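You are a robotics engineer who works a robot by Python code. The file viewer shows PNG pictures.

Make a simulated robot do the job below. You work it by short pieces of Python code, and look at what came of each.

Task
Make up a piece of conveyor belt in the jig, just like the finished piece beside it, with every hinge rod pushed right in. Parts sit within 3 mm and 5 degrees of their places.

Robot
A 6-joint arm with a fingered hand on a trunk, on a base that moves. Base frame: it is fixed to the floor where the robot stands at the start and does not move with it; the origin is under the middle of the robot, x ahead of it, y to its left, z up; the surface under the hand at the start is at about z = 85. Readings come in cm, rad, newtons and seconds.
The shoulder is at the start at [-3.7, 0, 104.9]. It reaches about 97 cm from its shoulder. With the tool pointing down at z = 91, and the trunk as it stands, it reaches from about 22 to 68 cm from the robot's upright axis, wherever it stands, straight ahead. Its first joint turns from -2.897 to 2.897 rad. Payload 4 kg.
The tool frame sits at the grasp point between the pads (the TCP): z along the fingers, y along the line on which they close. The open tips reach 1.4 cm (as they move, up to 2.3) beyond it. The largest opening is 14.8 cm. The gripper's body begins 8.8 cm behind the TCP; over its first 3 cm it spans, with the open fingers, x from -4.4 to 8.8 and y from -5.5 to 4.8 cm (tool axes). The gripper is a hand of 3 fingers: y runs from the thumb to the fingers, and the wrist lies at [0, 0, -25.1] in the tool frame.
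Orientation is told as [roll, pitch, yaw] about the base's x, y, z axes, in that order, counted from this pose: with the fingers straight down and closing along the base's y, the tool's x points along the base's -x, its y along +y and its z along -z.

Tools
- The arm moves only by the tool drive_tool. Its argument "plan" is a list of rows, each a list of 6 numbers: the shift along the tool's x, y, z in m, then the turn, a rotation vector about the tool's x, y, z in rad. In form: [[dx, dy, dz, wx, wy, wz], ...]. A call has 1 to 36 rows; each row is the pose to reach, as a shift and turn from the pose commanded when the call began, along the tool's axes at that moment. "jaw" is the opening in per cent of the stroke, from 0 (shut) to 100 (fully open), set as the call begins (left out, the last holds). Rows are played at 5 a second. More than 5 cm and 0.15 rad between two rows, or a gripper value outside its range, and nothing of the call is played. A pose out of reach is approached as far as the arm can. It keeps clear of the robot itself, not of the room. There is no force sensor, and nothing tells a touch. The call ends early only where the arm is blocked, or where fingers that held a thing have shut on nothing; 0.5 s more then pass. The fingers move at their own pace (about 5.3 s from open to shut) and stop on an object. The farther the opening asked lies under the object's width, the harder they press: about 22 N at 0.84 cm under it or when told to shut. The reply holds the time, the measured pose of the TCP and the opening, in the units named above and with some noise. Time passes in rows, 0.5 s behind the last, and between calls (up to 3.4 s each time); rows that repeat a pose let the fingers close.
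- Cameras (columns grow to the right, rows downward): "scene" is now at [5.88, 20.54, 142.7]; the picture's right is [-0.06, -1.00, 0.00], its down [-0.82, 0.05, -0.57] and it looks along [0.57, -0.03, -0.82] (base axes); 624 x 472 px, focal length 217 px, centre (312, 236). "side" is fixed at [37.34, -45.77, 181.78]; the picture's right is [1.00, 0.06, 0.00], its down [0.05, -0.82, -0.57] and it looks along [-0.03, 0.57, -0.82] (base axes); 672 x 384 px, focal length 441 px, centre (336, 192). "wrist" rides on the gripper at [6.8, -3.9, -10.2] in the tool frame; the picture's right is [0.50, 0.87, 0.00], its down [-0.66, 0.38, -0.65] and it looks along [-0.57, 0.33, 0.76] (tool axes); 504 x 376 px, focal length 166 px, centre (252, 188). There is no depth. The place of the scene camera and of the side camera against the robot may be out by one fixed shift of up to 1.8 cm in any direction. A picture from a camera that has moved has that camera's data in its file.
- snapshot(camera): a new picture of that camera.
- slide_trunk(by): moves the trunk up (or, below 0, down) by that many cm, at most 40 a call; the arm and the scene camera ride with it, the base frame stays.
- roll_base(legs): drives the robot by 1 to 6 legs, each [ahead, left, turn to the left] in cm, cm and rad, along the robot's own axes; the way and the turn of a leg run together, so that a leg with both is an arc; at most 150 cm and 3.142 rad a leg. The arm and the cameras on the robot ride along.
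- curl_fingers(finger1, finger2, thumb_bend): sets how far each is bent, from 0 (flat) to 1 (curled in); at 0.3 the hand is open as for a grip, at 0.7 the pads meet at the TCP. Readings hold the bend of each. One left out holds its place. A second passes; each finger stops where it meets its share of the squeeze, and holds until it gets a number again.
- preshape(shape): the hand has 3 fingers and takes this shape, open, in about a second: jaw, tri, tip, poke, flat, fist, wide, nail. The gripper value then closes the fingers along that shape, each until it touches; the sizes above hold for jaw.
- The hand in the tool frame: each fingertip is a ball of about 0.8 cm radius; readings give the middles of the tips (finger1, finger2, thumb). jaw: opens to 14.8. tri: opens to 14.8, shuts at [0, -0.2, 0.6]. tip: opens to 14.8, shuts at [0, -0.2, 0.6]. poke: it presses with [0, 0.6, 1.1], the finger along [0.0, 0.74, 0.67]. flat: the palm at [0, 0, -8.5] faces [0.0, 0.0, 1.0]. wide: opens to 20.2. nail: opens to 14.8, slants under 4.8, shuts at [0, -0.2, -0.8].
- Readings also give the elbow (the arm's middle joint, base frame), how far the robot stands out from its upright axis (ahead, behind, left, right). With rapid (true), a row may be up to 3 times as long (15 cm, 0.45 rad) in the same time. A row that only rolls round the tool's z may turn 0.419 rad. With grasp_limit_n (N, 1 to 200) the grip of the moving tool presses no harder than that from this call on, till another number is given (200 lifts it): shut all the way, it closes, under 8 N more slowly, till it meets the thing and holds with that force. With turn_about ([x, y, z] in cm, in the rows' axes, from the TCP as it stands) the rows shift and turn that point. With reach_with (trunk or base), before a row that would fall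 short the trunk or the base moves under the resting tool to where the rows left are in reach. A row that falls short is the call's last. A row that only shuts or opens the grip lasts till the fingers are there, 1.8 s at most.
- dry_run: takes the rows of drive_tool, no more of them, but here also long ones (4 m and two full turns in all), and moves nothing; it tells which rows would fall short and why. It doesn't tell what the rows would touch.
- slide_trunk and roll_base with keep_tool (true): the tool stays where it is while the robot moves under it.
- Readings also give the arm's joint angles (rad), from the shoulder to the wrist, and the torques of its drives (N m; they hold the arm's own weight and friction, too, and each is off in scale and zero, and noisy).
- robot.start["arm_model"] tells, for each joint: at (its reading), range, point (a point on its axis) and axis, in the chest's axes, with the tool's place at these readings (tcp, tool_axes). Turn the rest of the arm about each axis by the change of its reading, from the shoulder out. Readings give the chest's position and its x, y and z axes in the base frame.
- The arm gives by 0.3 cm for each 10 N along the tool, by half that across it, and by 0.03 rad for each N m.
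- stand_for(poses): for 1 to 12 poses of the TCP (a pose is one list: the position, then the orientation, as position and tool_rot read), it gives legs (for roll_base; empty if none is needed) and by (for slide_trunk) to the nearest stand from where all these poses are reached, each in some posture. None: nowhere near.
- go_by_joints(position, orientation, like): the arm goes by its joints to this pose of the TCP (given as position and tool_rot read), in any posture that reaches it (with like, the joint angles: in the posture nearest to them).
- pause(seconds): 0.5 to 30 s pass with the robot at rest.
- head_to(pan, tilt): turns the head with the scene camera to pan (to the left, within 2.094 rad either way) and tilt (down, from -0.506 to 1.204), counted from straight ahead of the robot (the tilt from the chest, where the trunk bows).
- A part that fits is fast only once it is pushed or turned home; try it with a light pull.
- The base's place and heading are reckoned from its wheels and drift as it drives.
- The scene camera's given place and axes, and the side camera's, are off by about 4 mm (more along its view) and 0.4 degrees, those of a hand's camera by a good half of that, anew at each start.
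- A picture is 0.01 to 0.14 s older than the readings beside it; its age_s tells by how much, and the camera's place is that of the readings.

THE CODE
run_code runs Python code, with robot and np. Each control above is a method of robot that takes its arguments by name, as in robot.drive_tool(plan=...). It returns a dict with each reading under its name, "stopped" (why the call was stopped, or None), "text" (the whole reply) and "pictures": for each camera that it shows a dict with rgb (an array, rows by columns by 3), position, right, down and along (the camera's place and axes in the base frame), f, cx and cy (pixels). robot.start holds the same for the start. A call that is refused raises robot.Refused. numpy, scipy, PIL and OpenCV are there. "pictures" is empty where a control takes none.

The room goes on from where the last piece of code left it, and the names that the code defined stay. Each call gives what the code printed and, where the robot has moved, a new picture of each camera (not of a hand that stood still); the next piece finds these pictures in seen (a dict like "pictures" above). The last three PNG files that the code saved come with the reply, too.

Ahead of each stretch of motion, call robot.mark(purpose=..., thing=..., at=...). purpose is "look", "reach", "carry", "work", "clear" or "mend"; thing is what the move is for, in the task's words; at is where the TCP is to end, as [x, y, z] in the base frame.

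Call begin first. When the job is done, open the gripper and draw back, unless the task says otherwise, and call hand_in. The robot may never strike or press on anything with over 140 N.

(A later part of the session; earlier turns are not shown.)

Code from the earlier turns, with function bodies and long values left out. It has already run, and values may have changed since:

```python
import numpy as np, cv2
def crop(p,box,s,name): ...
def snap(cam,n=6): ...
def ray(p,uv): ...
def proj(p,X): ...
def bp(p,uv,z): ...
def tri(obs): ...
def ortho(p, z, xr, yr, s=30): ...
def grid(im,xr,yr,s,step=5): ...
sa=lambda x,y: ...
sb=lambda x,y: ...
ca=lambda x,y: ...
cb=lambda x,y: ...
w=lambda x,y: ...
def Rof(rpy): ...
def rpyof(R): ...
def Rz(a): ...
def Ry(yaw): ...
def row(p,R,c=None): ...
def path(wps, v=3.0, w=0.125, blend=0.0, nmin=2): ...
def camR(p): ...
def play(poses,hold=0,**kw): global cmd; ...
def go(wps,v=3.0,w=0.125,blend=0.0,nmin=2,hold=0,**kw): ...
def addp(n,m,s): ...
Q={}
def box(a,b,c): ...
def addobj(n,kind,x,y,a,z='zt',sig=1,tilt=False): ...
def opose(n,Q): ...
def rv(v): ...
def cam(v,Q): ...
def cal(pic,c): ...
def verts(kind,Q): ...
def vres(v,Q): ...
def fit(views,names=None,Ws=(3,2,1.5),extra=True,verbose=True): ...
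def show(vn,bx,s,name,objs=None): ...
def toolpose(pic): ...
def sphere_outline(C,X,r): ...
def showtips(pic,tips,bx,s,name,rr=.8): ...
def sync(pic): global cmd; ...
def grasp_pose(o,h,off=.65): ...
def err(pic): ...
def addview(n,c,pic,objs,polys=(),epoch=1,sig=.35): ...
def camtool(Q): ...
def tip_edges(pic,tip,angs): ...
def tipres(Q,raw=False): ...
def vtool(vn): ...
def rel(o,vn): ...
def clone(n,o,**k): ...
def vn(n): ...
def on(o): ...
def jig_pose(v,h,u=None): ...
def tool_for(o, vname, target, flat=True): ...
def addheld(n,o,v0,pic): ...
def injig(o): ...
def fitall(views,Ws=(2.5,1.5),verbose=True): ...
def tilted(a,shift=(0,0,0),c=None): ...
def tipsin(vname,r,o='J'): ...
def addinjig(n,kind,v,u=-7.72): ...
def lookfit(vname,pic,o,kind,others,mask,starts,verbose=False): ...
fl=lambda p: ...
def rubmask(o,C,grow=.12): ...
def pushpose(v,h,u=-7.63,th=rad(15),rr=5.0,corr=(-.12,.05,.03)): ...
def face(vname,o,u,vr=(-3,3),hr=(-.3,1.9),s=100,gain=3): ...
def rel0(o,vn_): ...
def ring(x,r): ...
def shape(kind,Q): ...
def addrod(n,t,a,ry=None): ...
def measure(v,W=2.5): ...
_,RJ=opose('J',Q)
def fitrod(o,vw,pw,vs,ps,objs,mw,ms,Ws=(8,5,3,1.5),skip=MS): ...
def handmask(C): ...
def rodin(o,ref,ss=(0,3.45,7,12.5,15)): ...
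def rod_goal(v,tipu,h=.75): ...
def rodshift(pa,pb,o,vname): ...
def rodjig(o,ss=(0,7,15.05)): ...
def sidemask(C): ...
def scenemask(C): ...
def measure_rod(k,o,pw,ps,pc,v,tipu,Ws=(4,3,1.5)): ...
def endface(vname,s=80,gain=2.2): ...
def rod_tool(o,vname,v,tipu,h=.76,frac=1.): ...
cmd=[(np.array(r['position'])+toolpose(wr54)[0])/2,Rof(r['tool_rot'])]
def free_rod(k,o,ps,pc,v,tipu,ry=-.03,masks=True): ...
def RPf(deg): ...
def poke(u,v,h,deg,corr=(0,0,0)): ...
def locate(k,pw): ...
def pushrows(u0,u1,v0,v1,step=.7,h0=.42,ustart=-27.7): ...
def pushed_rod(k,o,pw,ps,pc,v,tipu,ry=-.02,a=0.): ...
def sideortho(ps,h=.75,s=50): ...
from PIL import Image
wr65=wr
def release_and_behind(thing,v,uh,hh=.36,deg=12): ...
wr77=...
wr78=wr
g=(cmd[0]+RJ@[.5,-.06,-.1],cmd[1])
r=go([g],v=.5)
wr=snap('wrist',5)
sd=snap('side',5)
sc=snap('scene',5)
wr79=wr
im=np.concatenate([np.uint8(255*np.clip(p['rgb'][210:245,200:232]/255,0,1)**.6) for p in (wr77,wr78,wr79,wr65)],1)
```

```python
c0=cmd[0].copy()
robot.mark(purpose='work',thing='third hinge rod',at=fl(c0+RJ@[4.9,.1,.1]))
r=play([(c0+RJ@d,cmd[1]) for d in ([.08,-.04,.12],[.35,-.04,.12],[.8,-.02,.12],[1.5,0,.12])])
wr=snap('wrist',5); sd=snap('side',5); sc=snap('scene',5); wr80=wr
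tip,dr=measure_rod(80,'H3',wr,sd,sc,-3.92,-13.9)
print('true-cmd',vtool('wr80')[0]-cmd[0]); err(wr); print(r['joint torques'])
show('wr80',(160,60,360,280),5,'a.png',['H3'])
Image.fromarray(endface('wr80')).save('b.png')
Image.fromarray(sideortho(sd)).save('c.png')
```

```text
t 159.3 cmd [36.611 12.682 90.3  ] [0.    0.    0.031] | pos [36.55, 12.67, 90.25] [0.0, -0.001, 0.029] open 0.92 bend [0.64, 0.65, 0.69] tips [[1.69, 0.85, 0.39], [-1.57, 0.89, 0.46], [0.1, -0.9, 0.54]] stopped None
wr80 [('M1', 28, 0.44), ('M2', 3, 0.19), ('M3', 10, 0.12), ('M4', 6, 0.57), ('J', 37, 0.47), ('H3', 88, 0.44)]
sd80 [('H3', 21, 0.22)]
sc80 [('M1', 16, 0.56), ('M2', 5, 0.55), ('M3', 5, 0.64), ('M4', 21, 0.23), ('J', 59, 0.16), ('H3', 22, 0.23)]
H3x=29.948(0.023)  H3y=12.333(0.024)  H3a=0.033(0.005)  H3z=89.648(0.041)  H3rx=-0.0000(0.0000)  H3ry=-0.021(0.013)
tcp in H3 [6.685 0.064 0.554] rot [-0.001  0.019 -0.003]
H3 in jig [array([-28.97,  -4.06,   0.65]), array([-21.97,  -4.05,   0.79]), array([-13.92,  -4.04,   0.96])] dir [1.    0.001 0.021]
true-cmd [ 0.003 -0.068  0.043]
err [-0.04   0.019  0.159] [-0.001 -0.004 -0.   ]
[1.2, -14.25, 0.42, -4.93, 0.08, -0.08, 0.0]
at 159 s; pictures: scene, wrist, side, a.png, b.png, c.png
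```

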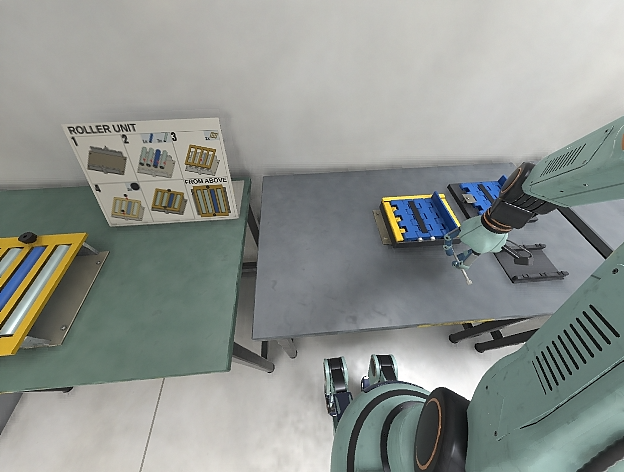

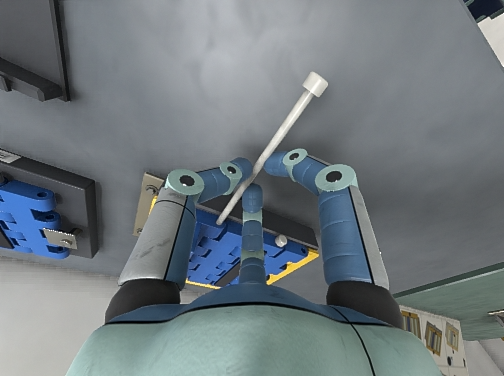

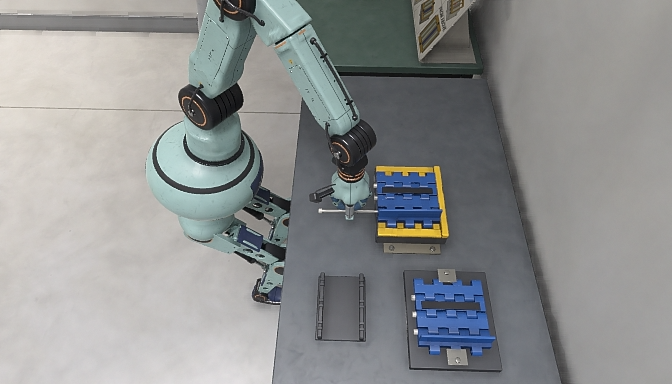

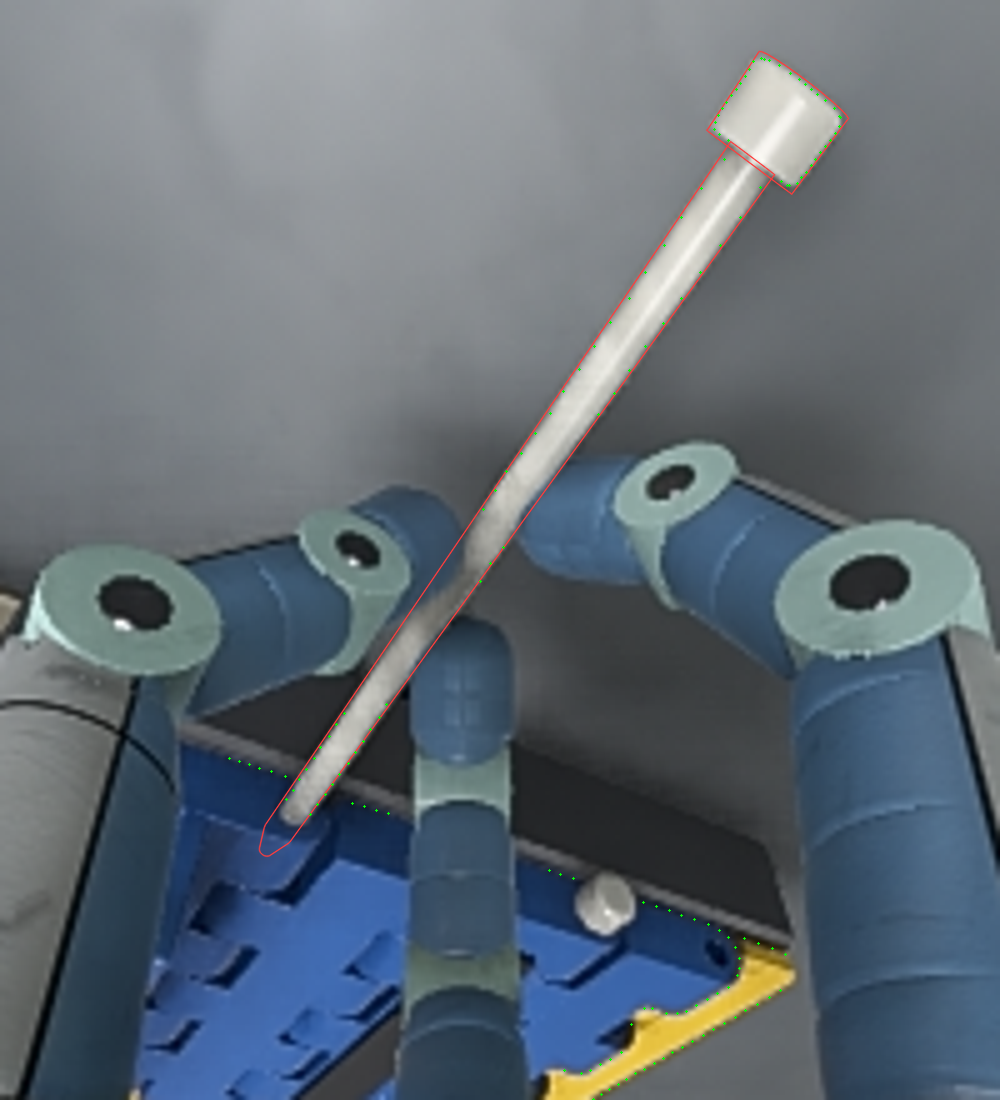

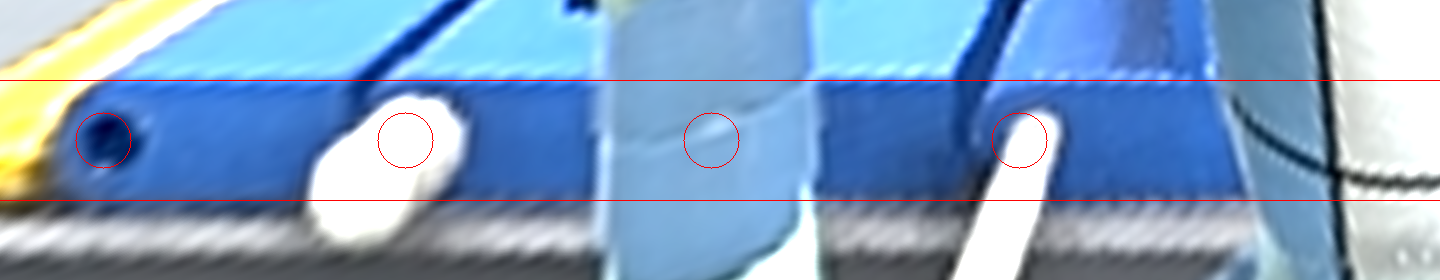

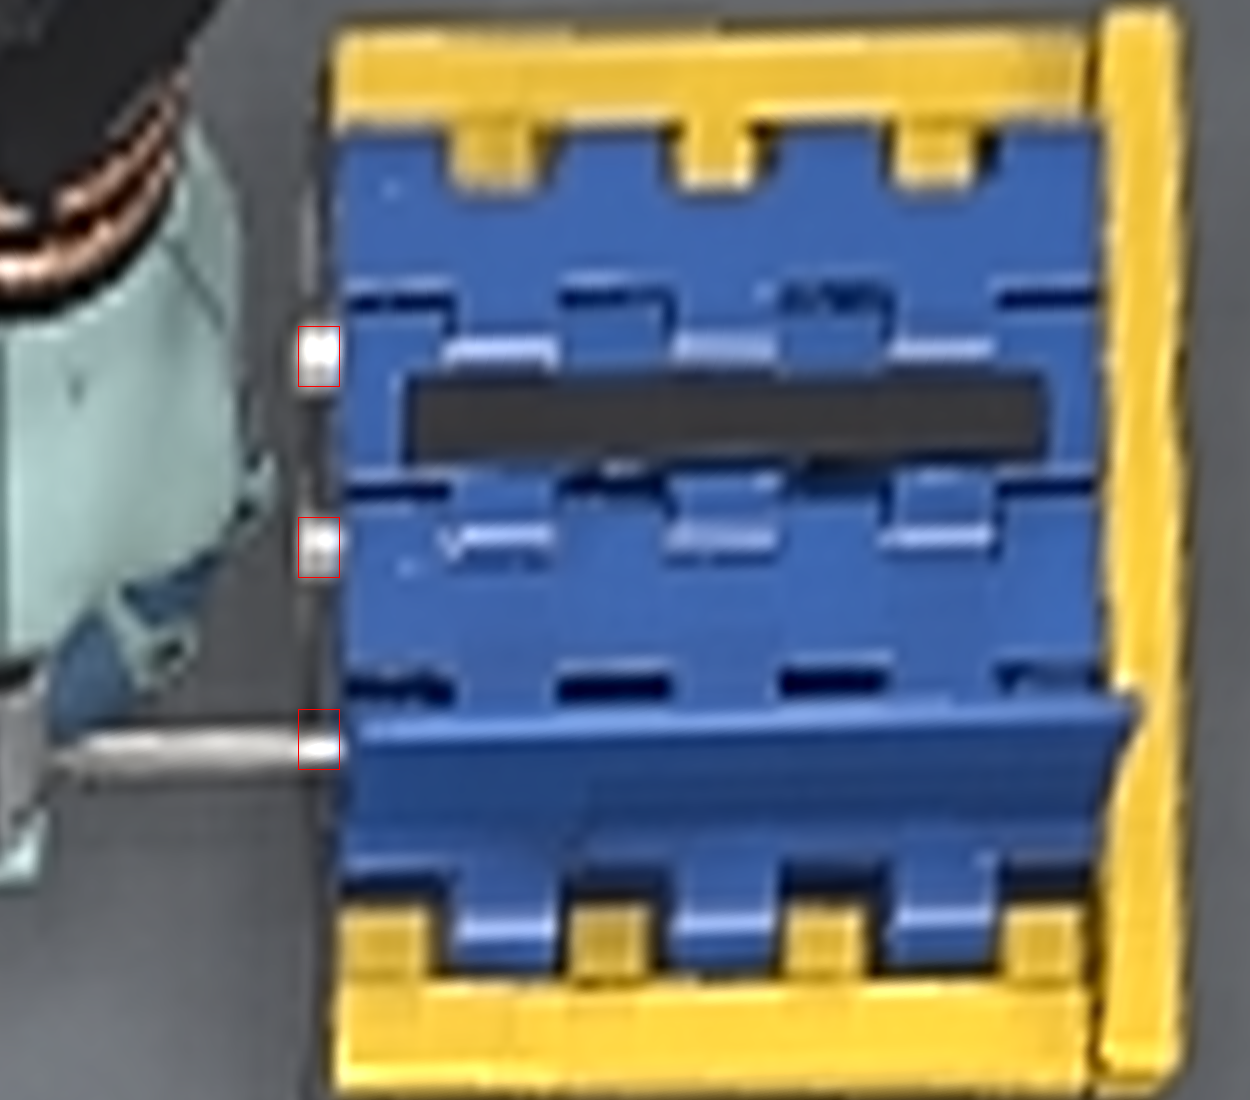

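```python
c0=cmd[0].copy()
robot.mark(purpose='work',thing='third hinge rod',at=fl(c0+RJ@[3.45,.22,0]))
r=play([(c0+RJ@[d,v,0],Ry(a)) for d,v,a in ((.3,.1,.03),(.7,.18,.028),(1.15,.2,.027),(1.65,.22,.026),(2.15,.23,.025),(2.65,.24,.025),(3.15,.25,.025),(3.45,.25,.025))])
wr=snap('wrist',5); sd=snap('side',5); sc=snap('scene',5); wr81=wr
tip,dr=measure_rod(81,'H3',wr,sd,sc,-3.8,-10.5)
print('true-cmd',vtool('wr81')[0]-cmd[0]); err(wr); print(r['joint torques']); tipsin('wr81',r)
show('wr81',(160,60,360,280),5,'a.png',['H3'])
Image.fromarray(endface('wr81')).save('b.png')
Image.fromarray(sideortho(sd)).save('c.png')
```

```text
t 161.3 cmd [40.051 13.039 90.3  ] [0.    0.    0.025] | pos [39.97, 12.99, 90.38] [0.0, -0.003, 0.033] open 1.07 bend [0.64, 0.65, 0.7] tips [[1.67, 1.02, 0.58], [-1.48, 1.02, 0.53], [0.1, -0.9, 0.54]] stopped None
wr81 [('M1', 26, 0.4), ('M2', 9, 0.15), ('M3', 9, 0.1), ('J', 68, 0.51), ('H3', 68, 0.42)]
sd81 [('H3', 15, 0.56)]
sc81 [('M1', 16, 0.39), ('M2', 5, 0.4), ('M3', 3, 0.26), ('M4', 14, 0.31), ('J', 52, 0.15), ('H3', 22, 0.22)]
H3x=33.437(0.020)  H3y=12.782(0.021)  H3a=0.029(0.007)  H3z=89.514(0.043)  H3rx=-0.0000(0.0000)  H3ry=-0.032(0.016)
tcp in H3 [ 6.719 -0.003  0.641] rot [0.    0.029 0.002]
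H3 in jig [array([-25.47,  -3.72,   0.51]), array([-18.47,  -3.74,   0.74]), array([-10.43,  -3.76,   1.  ])] dir [ 0.999 -0.003  0.032]
true-cmd [ 0.078 -0.07   0.071]
err [ 0.124 -0.036  0.097] [-0.    -0.004  0.006]
[1.21, -15.27, 0.24, -5.69, 0.36, -0.5, -0.01]
tips in J [[-20.442  -2.72    0.784]
 [-17.292  -2.721   0.844]
 [-18.872  -4.641   0.829]]
at 161 s; pictures: scene, wrist, side, a.png, b.png, c.png
```

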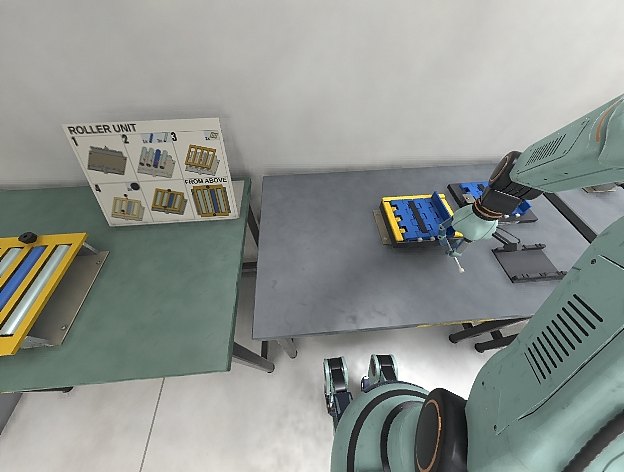

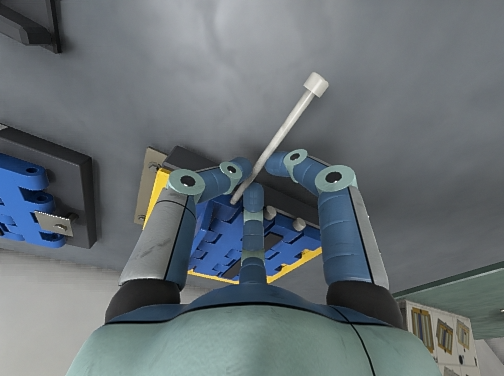

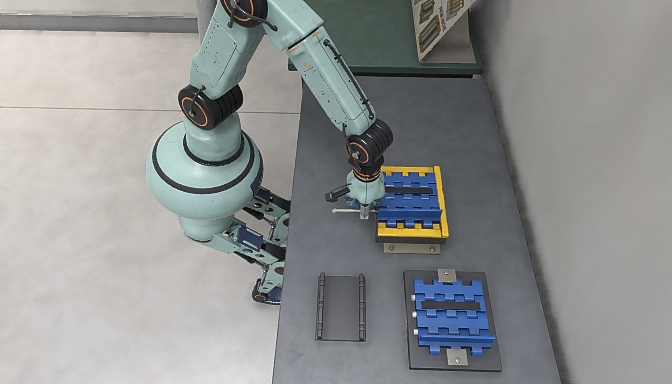

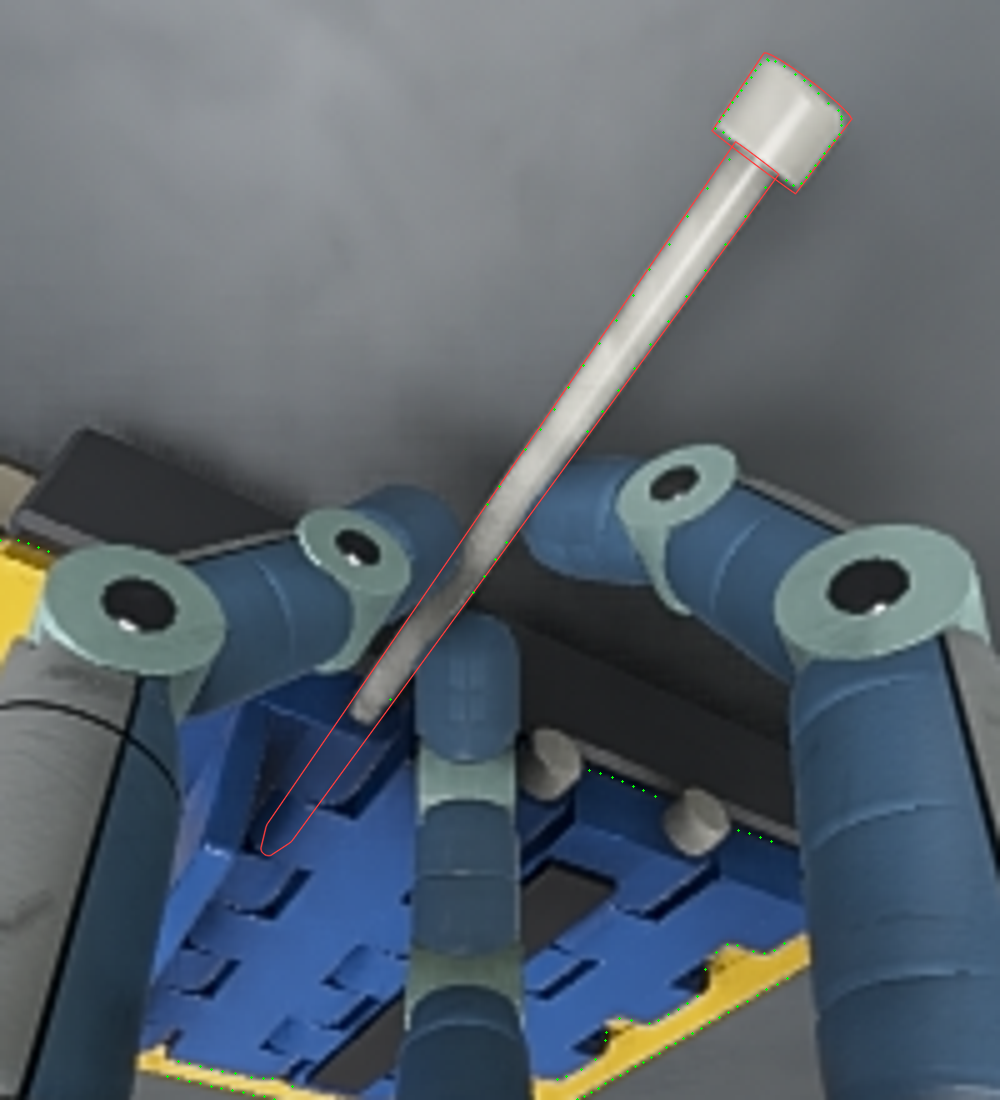

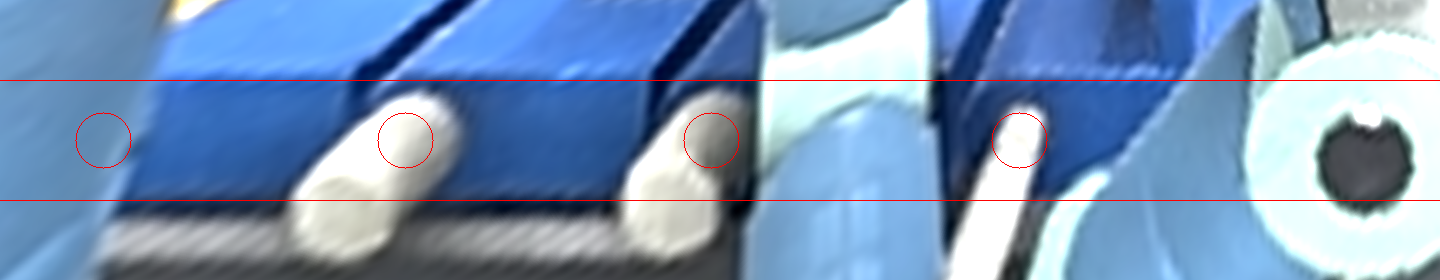

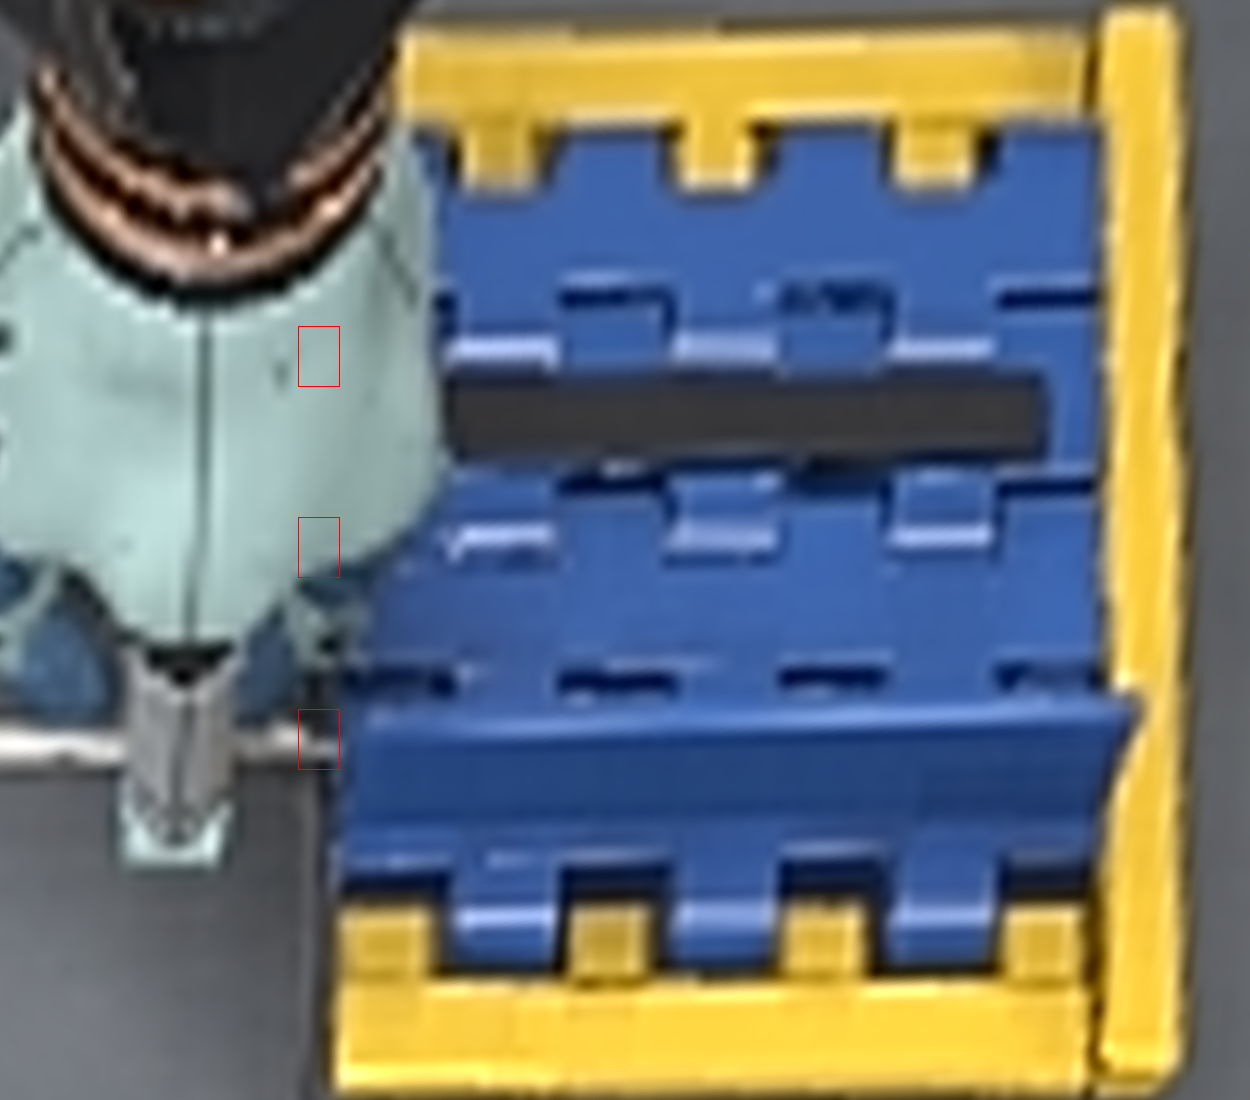

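```python
r=release_and_behind('third hinge rod',-3.8+1.08,-26.05,hh=.6)
if r:
    wr=snap('wrist',5); sd=snap('side',5); sc=snap('scene',5); wr82=wr
    locate(82,wr); pushed_rod(82,'H3',wr,sd,sc,-3.78,-10.45,ry=-.03)
    print(r['joint angles'],r['joint torques'])
    show('sd82',(300,170,400,240),7,'c1.png',['H3']); show('sc82',(420,220,520,290),7,'c2.png',['H3'])
    Image.fromarray(np.concatenate([np.array(Image.open(n)) for n in ('c1.png','c2.png')],1)).save('c.png')
    show('wr82',(160,120,340,270),6,'a.png',['H3']); Image.fromarray(sideortho(sd)).save('b.png')
```

```text
every row is in reach
fingertips at the last pose, as now bent (base frame): [[29.1, 14.2, 89.1], [32.2, 14.3, 89.9], [30.8, 12.4, 89.4]]
t 162.8 cmd [39.551 13.289 92.5  ] [0.    0.    0.025] | pos [39.58, 13.22, 92.5] [-0.003, -0.004, 0.029] open 2.71 bend [0.63, 0.61, 0.63] tips [[1.82, 0.93, 0.6], [-2.11, 1.15, 0.57], [-0.06, -2.07, 0.61]] stopped None
t 164.8 cmd [30.669 13.297 90.091] [-0.    -0.209  0.031] | pos [30.72, 13.23, 90.03] [-0.001, -0.208, 0.028] open 0.0 bend [0.7, 0.7, 0.7] tips [[0.78, 0.47, 0.71], [-0.61, 0.33, 0.72], [0.0, -0.73, 0.63]] stopped None
tips in J [[-28.814  -2.844   0.301]
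 [-27.452  -2.986   0.579]
 [-28.069  -4.045   0.541]]
true-cmd [ 0.028 -0.194  0.067]
sc82 [('M1', 16, 0.48), ('M2', 5, 0.25), ('M3', 5, 0.35), ('M4', 28, 0.5), ('J', 72, 0.17), ('H3', 35, 0.19)]
sd82 [('H3', 63, 0.19)]
H3x=33.319(0.063)  H3y=12.687(0.038)  H3a=0.040(0.006)  H3z=89.481(0.057)  H3rx=-0.0000(0.0000)  H3ry=-0.027(0.008)
H3 in jig [array([-26.41,  -3.82,   0.46]), array([-25.59,  -3.81,   0.48]), array([-15.34,  -3.72,   0.75])] dir [1.    0.009 0.027]
[0.749, 0.033, 0.0, 2.384, 0.569, 0.508, -2.819] [1.48, -10.45, 0.29, -4.77, 0.04, -0.14, 0.06]
at 165 s; pictures: scene, wrist, side, c.png, a.png, b.png
```

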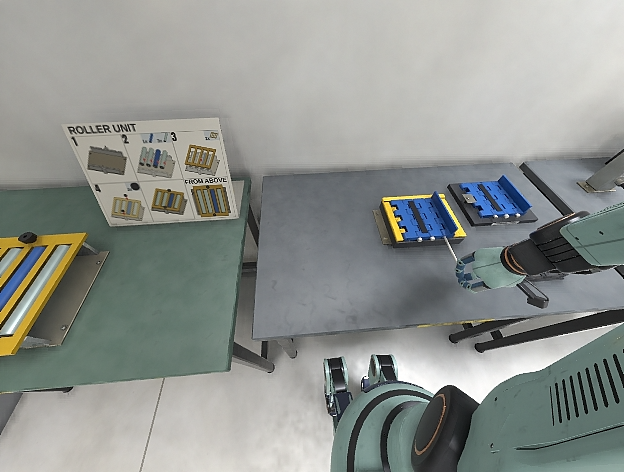

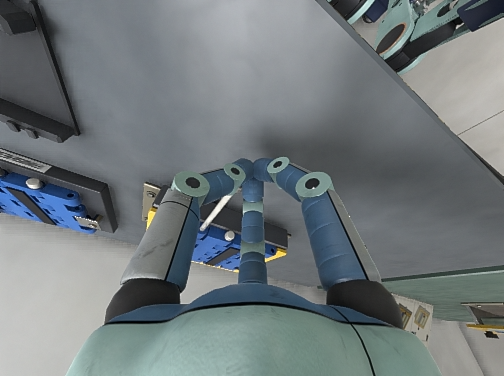

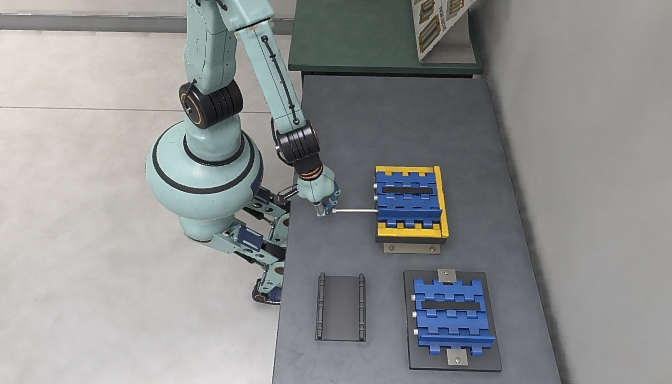

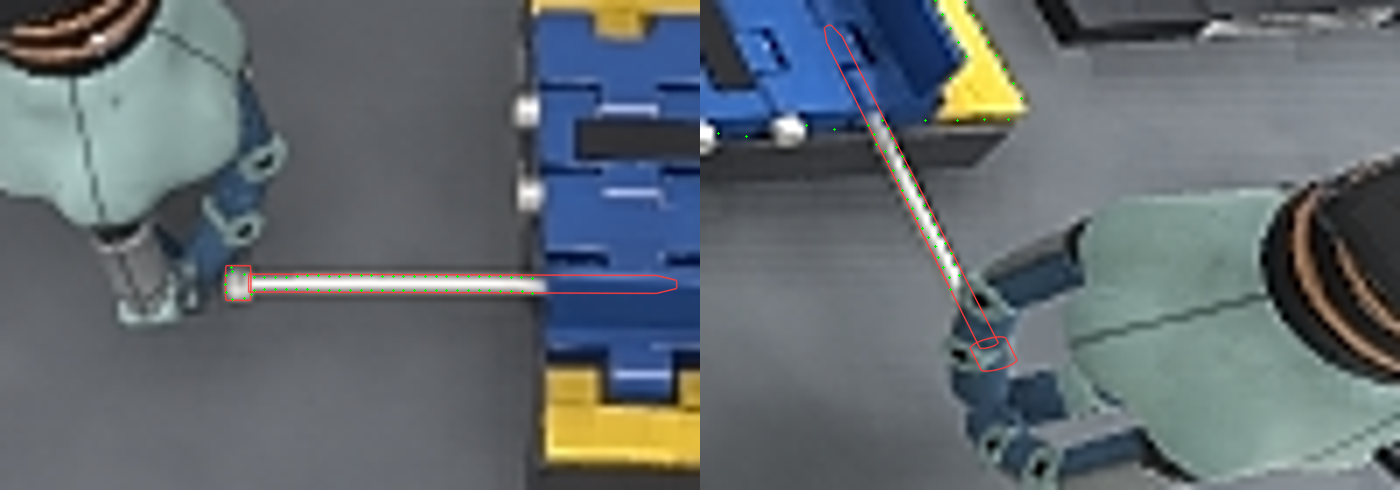

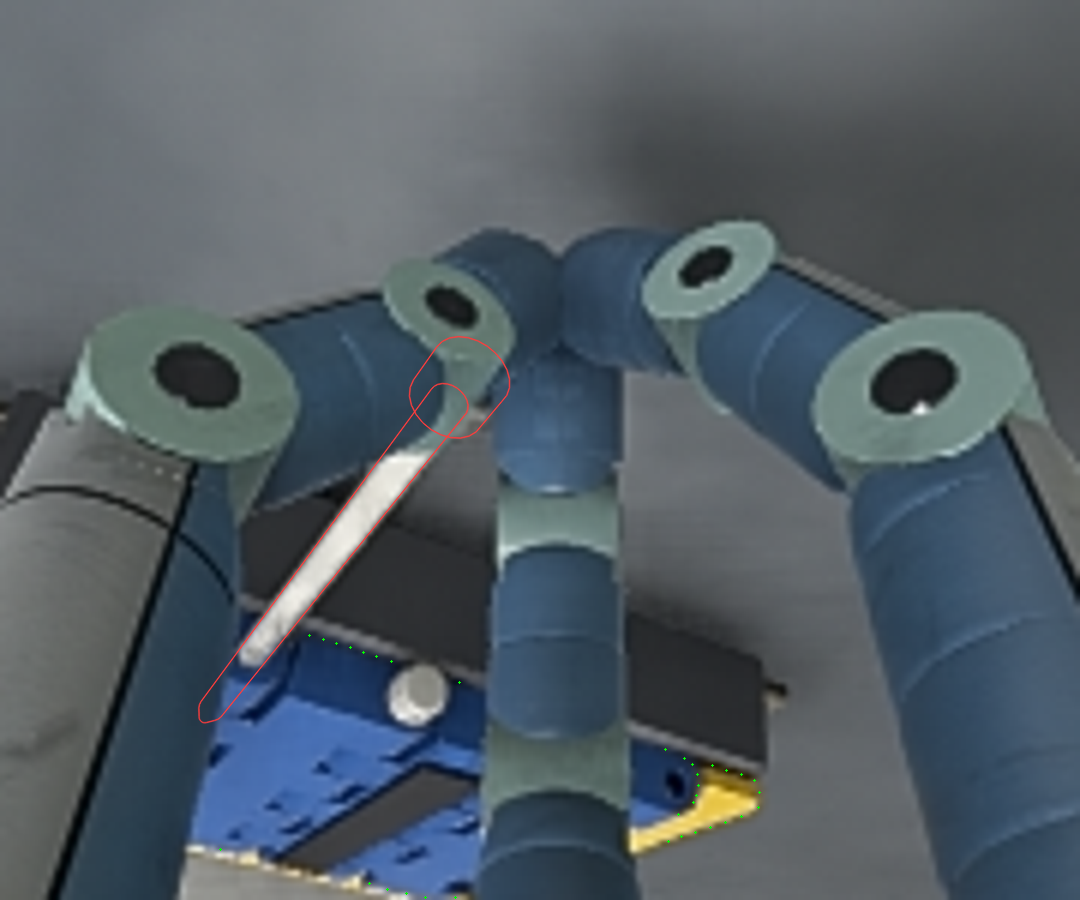

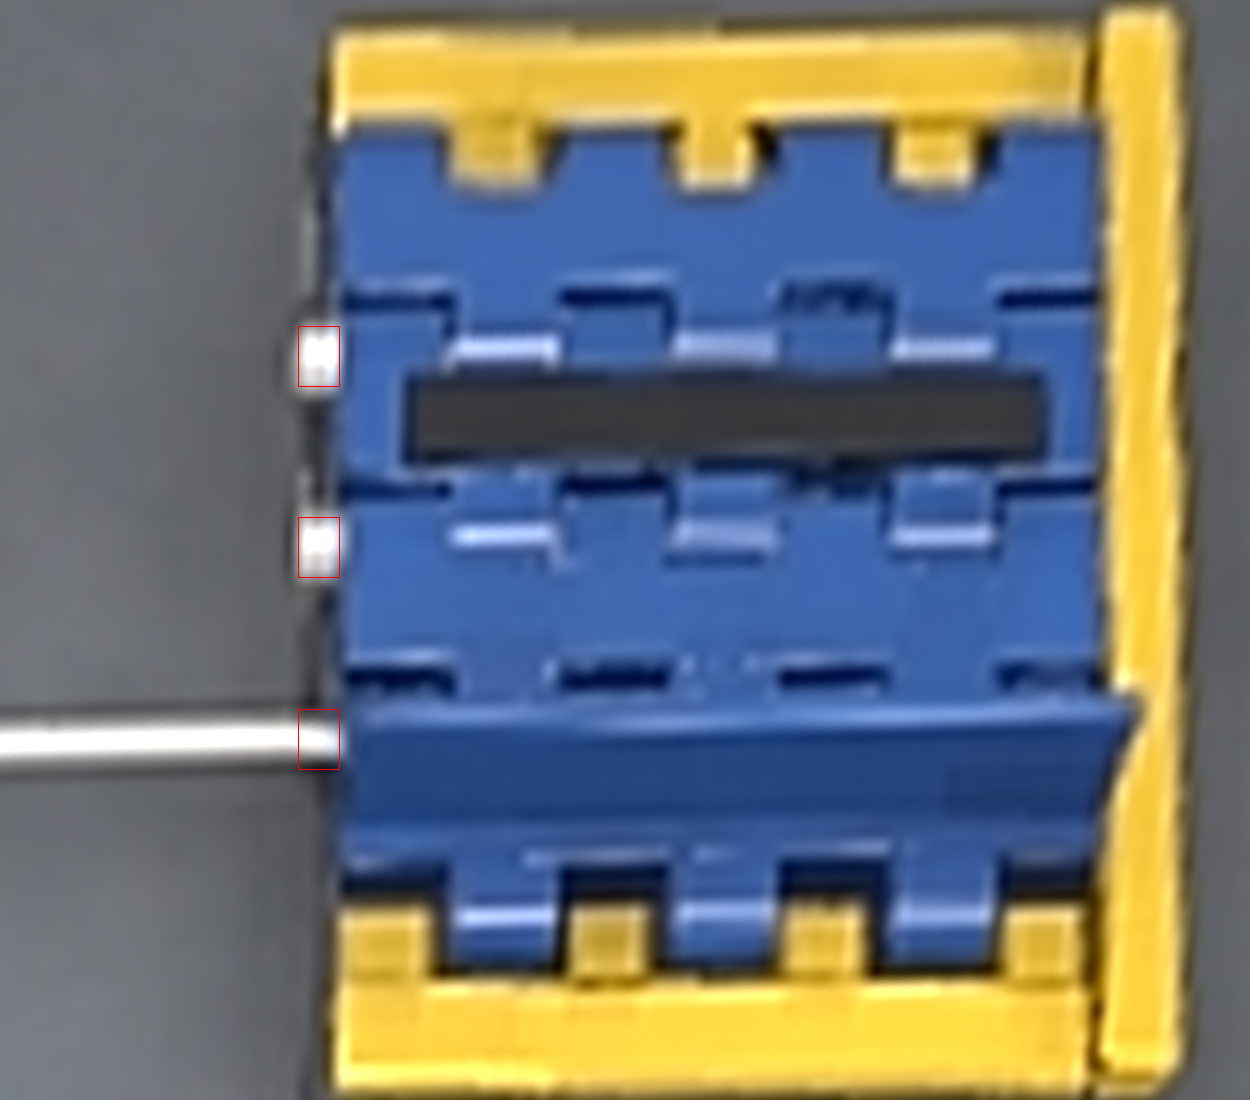

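```python
def p3(u,v=-2.58): return poke(u,v,np.interp(u,[-27,-23,-17],[.6,.85,.98]),np.interp(u,[-27,-21.5,-17],[12,16,20.5]))
ps=[p3(u) for u in (-27.15,-26.7,-26.1,-25.4,-24.7,-24,-23.3,-22.6,-21.9,-21.4)]
d=robot.dry_run(plan=[[float(a) for a in row(p,R)] for p,R in ps+[p3(-19),p3(-17),p3(-15.7)]]); print(d['text'][:300])
if d['text'].startswith('every row'):
    robot.mark(purpose='work',thing='third hinge rod',at=fl(p3(-15.8)[0]))
    r=play(ps)
    wr=snap('wrist',5); sd=snap('side',5); sc=snap('scene',5)
    locate(83,wr); pushed_rod(83,'H3',wr,sd,sc,-3.78,-21.4+.25+.82+15.05,ry=-.01)
    print(r['joint angles'],r['joint torques'])
    show('sd83',(300,170,400,240),7,'c1.png',['H3']); show('sc83',(420,220,520,290),7,'c2.png',['H3'])
    Image.fromarray(np.concatenate([np.array(Image.open(n)) for n in ('c1.png','c2.png')],1)).save('c.png')
    show('wr83',(160,120,340,270),6,'a.png',['H3']); Image.fromarray(sideortho(sd)).save('b.png')
```

```text
every row is in reach
fingertips at the last pose, as now bent (base frame): [[41.9, 14.2, 89.4], [43.1, 14.2, 89.9], [42.5, 13.1, 89.8]]
t 167.2 cmd [36.629 13.622 90.316] [ 0.    -0.281  0.031] | pos [36.73, 13.61, 90.16] [0.001, -0.282, 0.03] open 0.0 bend [0.7, 0.7, 0.7] tips [[0.61, 0.5, 0.56], [-0.67, 0.31, 0.7], [-0.05, -0.5, 0.64]] stopped None
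tips in J [[-22.659  -2.53    0.559]
 [-21.391  -2.724   0.782]
 [-22.006  -3.532   0.666]]
true-cmd [ 0.023 -0.05  -0.048]
sc83 [('M1', 16, 0.45), ('M2', 5, 0.4), ('M3', 5, 0.58), ('M4', 28, 0.44), ('J', 67, 0.17), ('H3', 5, 0.07)]
sd83 [('H3', 36, 0.14)]
H3x=38.605(0.039)  H3y=12.511(0.133)  H3a=0.070(0.031)  H3z=89.699(0.207)  H3rx=0.0000(0.0000)  H3ry=-0.006(0.048)
H3 in jig [array([-21.13,  -4.18,   0.69]), array([-20.31,  -4.15,   0.7 ]), array([-15.24,  -3.96,   0.73])] dir [0.999 0.039 0.006]
[0.66, 0.093, 0.0, 2.293, 0.66, 0.471, -2.808] [1.92, -11.62, 0.46, -5.24, 0.27, -0.14, -0.05]
at 167 s; pictures: scene, wrist, side, c.png, a.png, b.png
```

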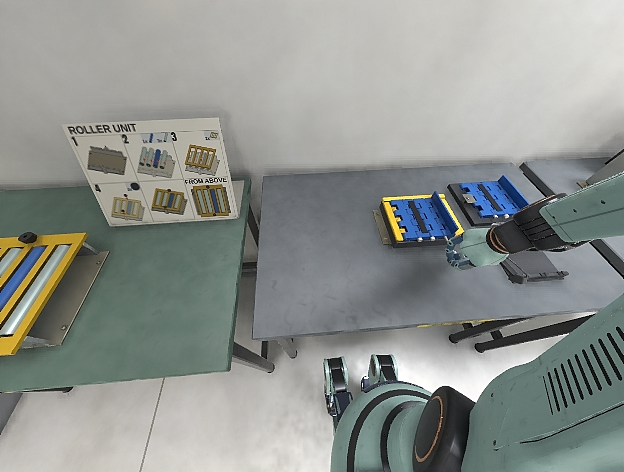

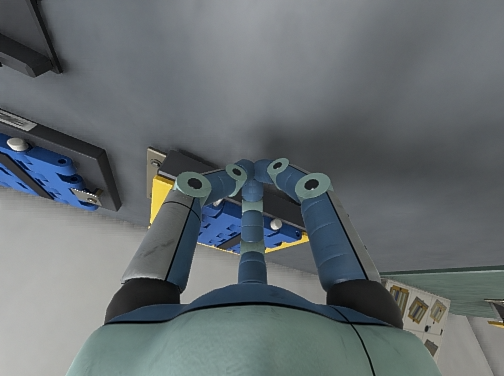

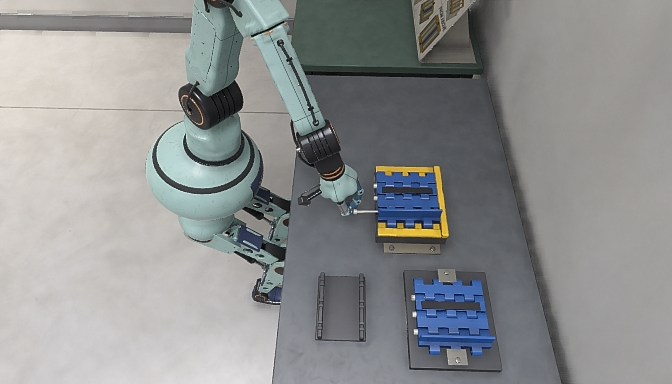

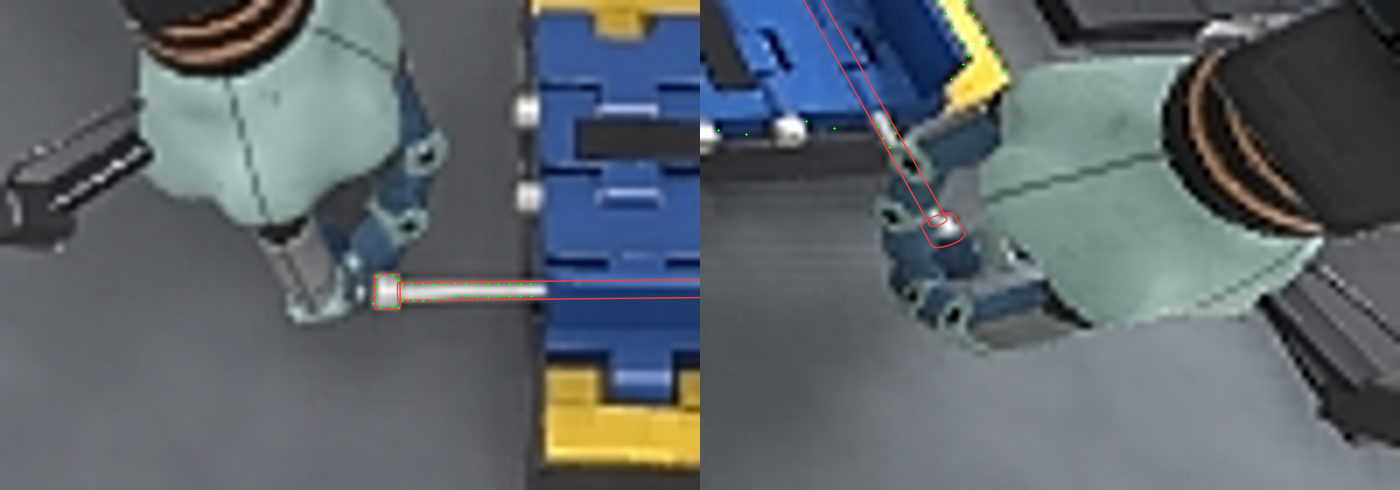

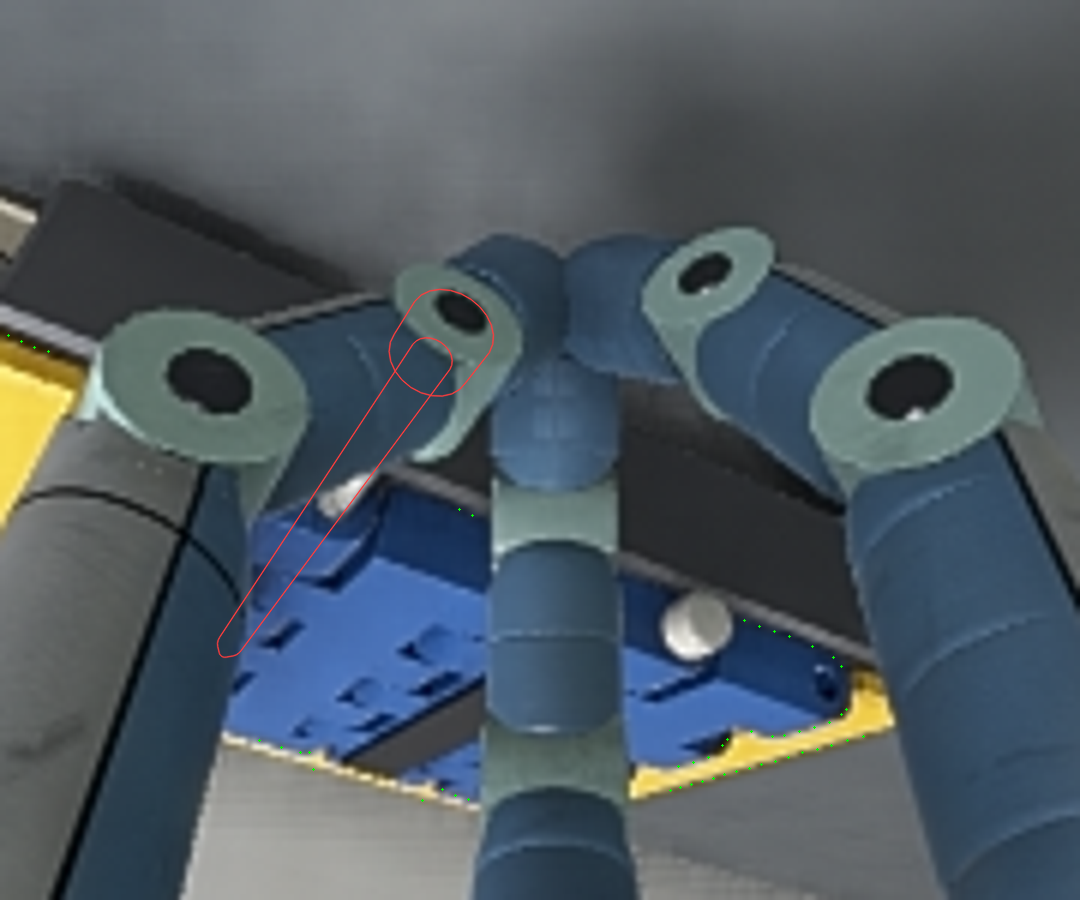

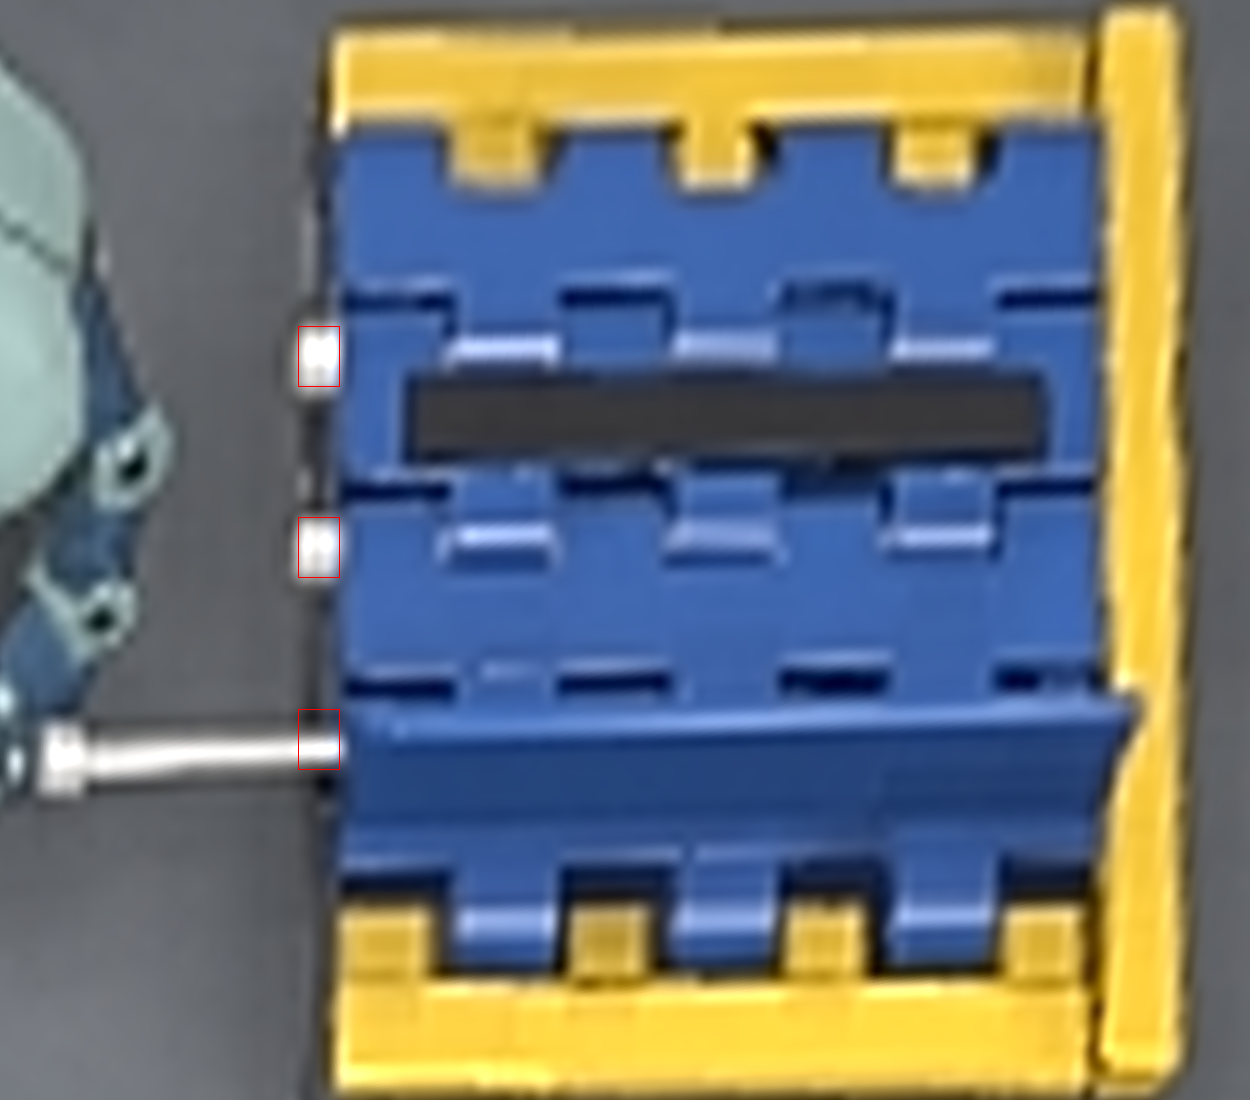

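```python
ps=[p3(u,-2.62) for u in (-21.0,-20.4,-19.7,-19,-18.3,-17.6,-17.0,-16.55,-16.25,-16.05)]
robot.mark(purpose='work',thing='third hinge rod',at=fl(ps[-1][0]))
r=play(ps)
wr=snap('wrist',5); sd=snap('side',5); sc=snap('scene',5)
locate(84,wr)
print(r['joint angles'],r['joint torques'])
crop(sd,(330,160,430,240),10,'c.png')
Image.fromarray(endface('wr84')).save('a.png'); Image.fromarray(sideortho(sd)).save('b.png')
```

```text
t 169.7 cmd [41.947 13.747 90.345] [ 0.    -0.358  0.031] | pos [41.87, 13.75, 90.32] [0.006, -0.359, 0.027] open 0.0 bend [0.7, 0.71, 0.7] tips [[0.59, 0.52, 0.72], [-0.5, 0.22, 0.57], [-0.05, -0.5, 0.64]] stopped None
tips in J [[-17.473  -2.482   0.505]
 [-16.507  -2.786   1.028]
 [-16.906  -3.504   0.802]]
true-cmd [-0.244  0.007  0.041]
[0.6, 0.154, 0.0, 2.208, 0.773, 0.443, -2.848] [0.45, -12.87, 0.17, -6.77, 0.38, -0.62, 0.04]
at 170 s; pictures: scene, wrist, side, c.png, a.png, b.png
```

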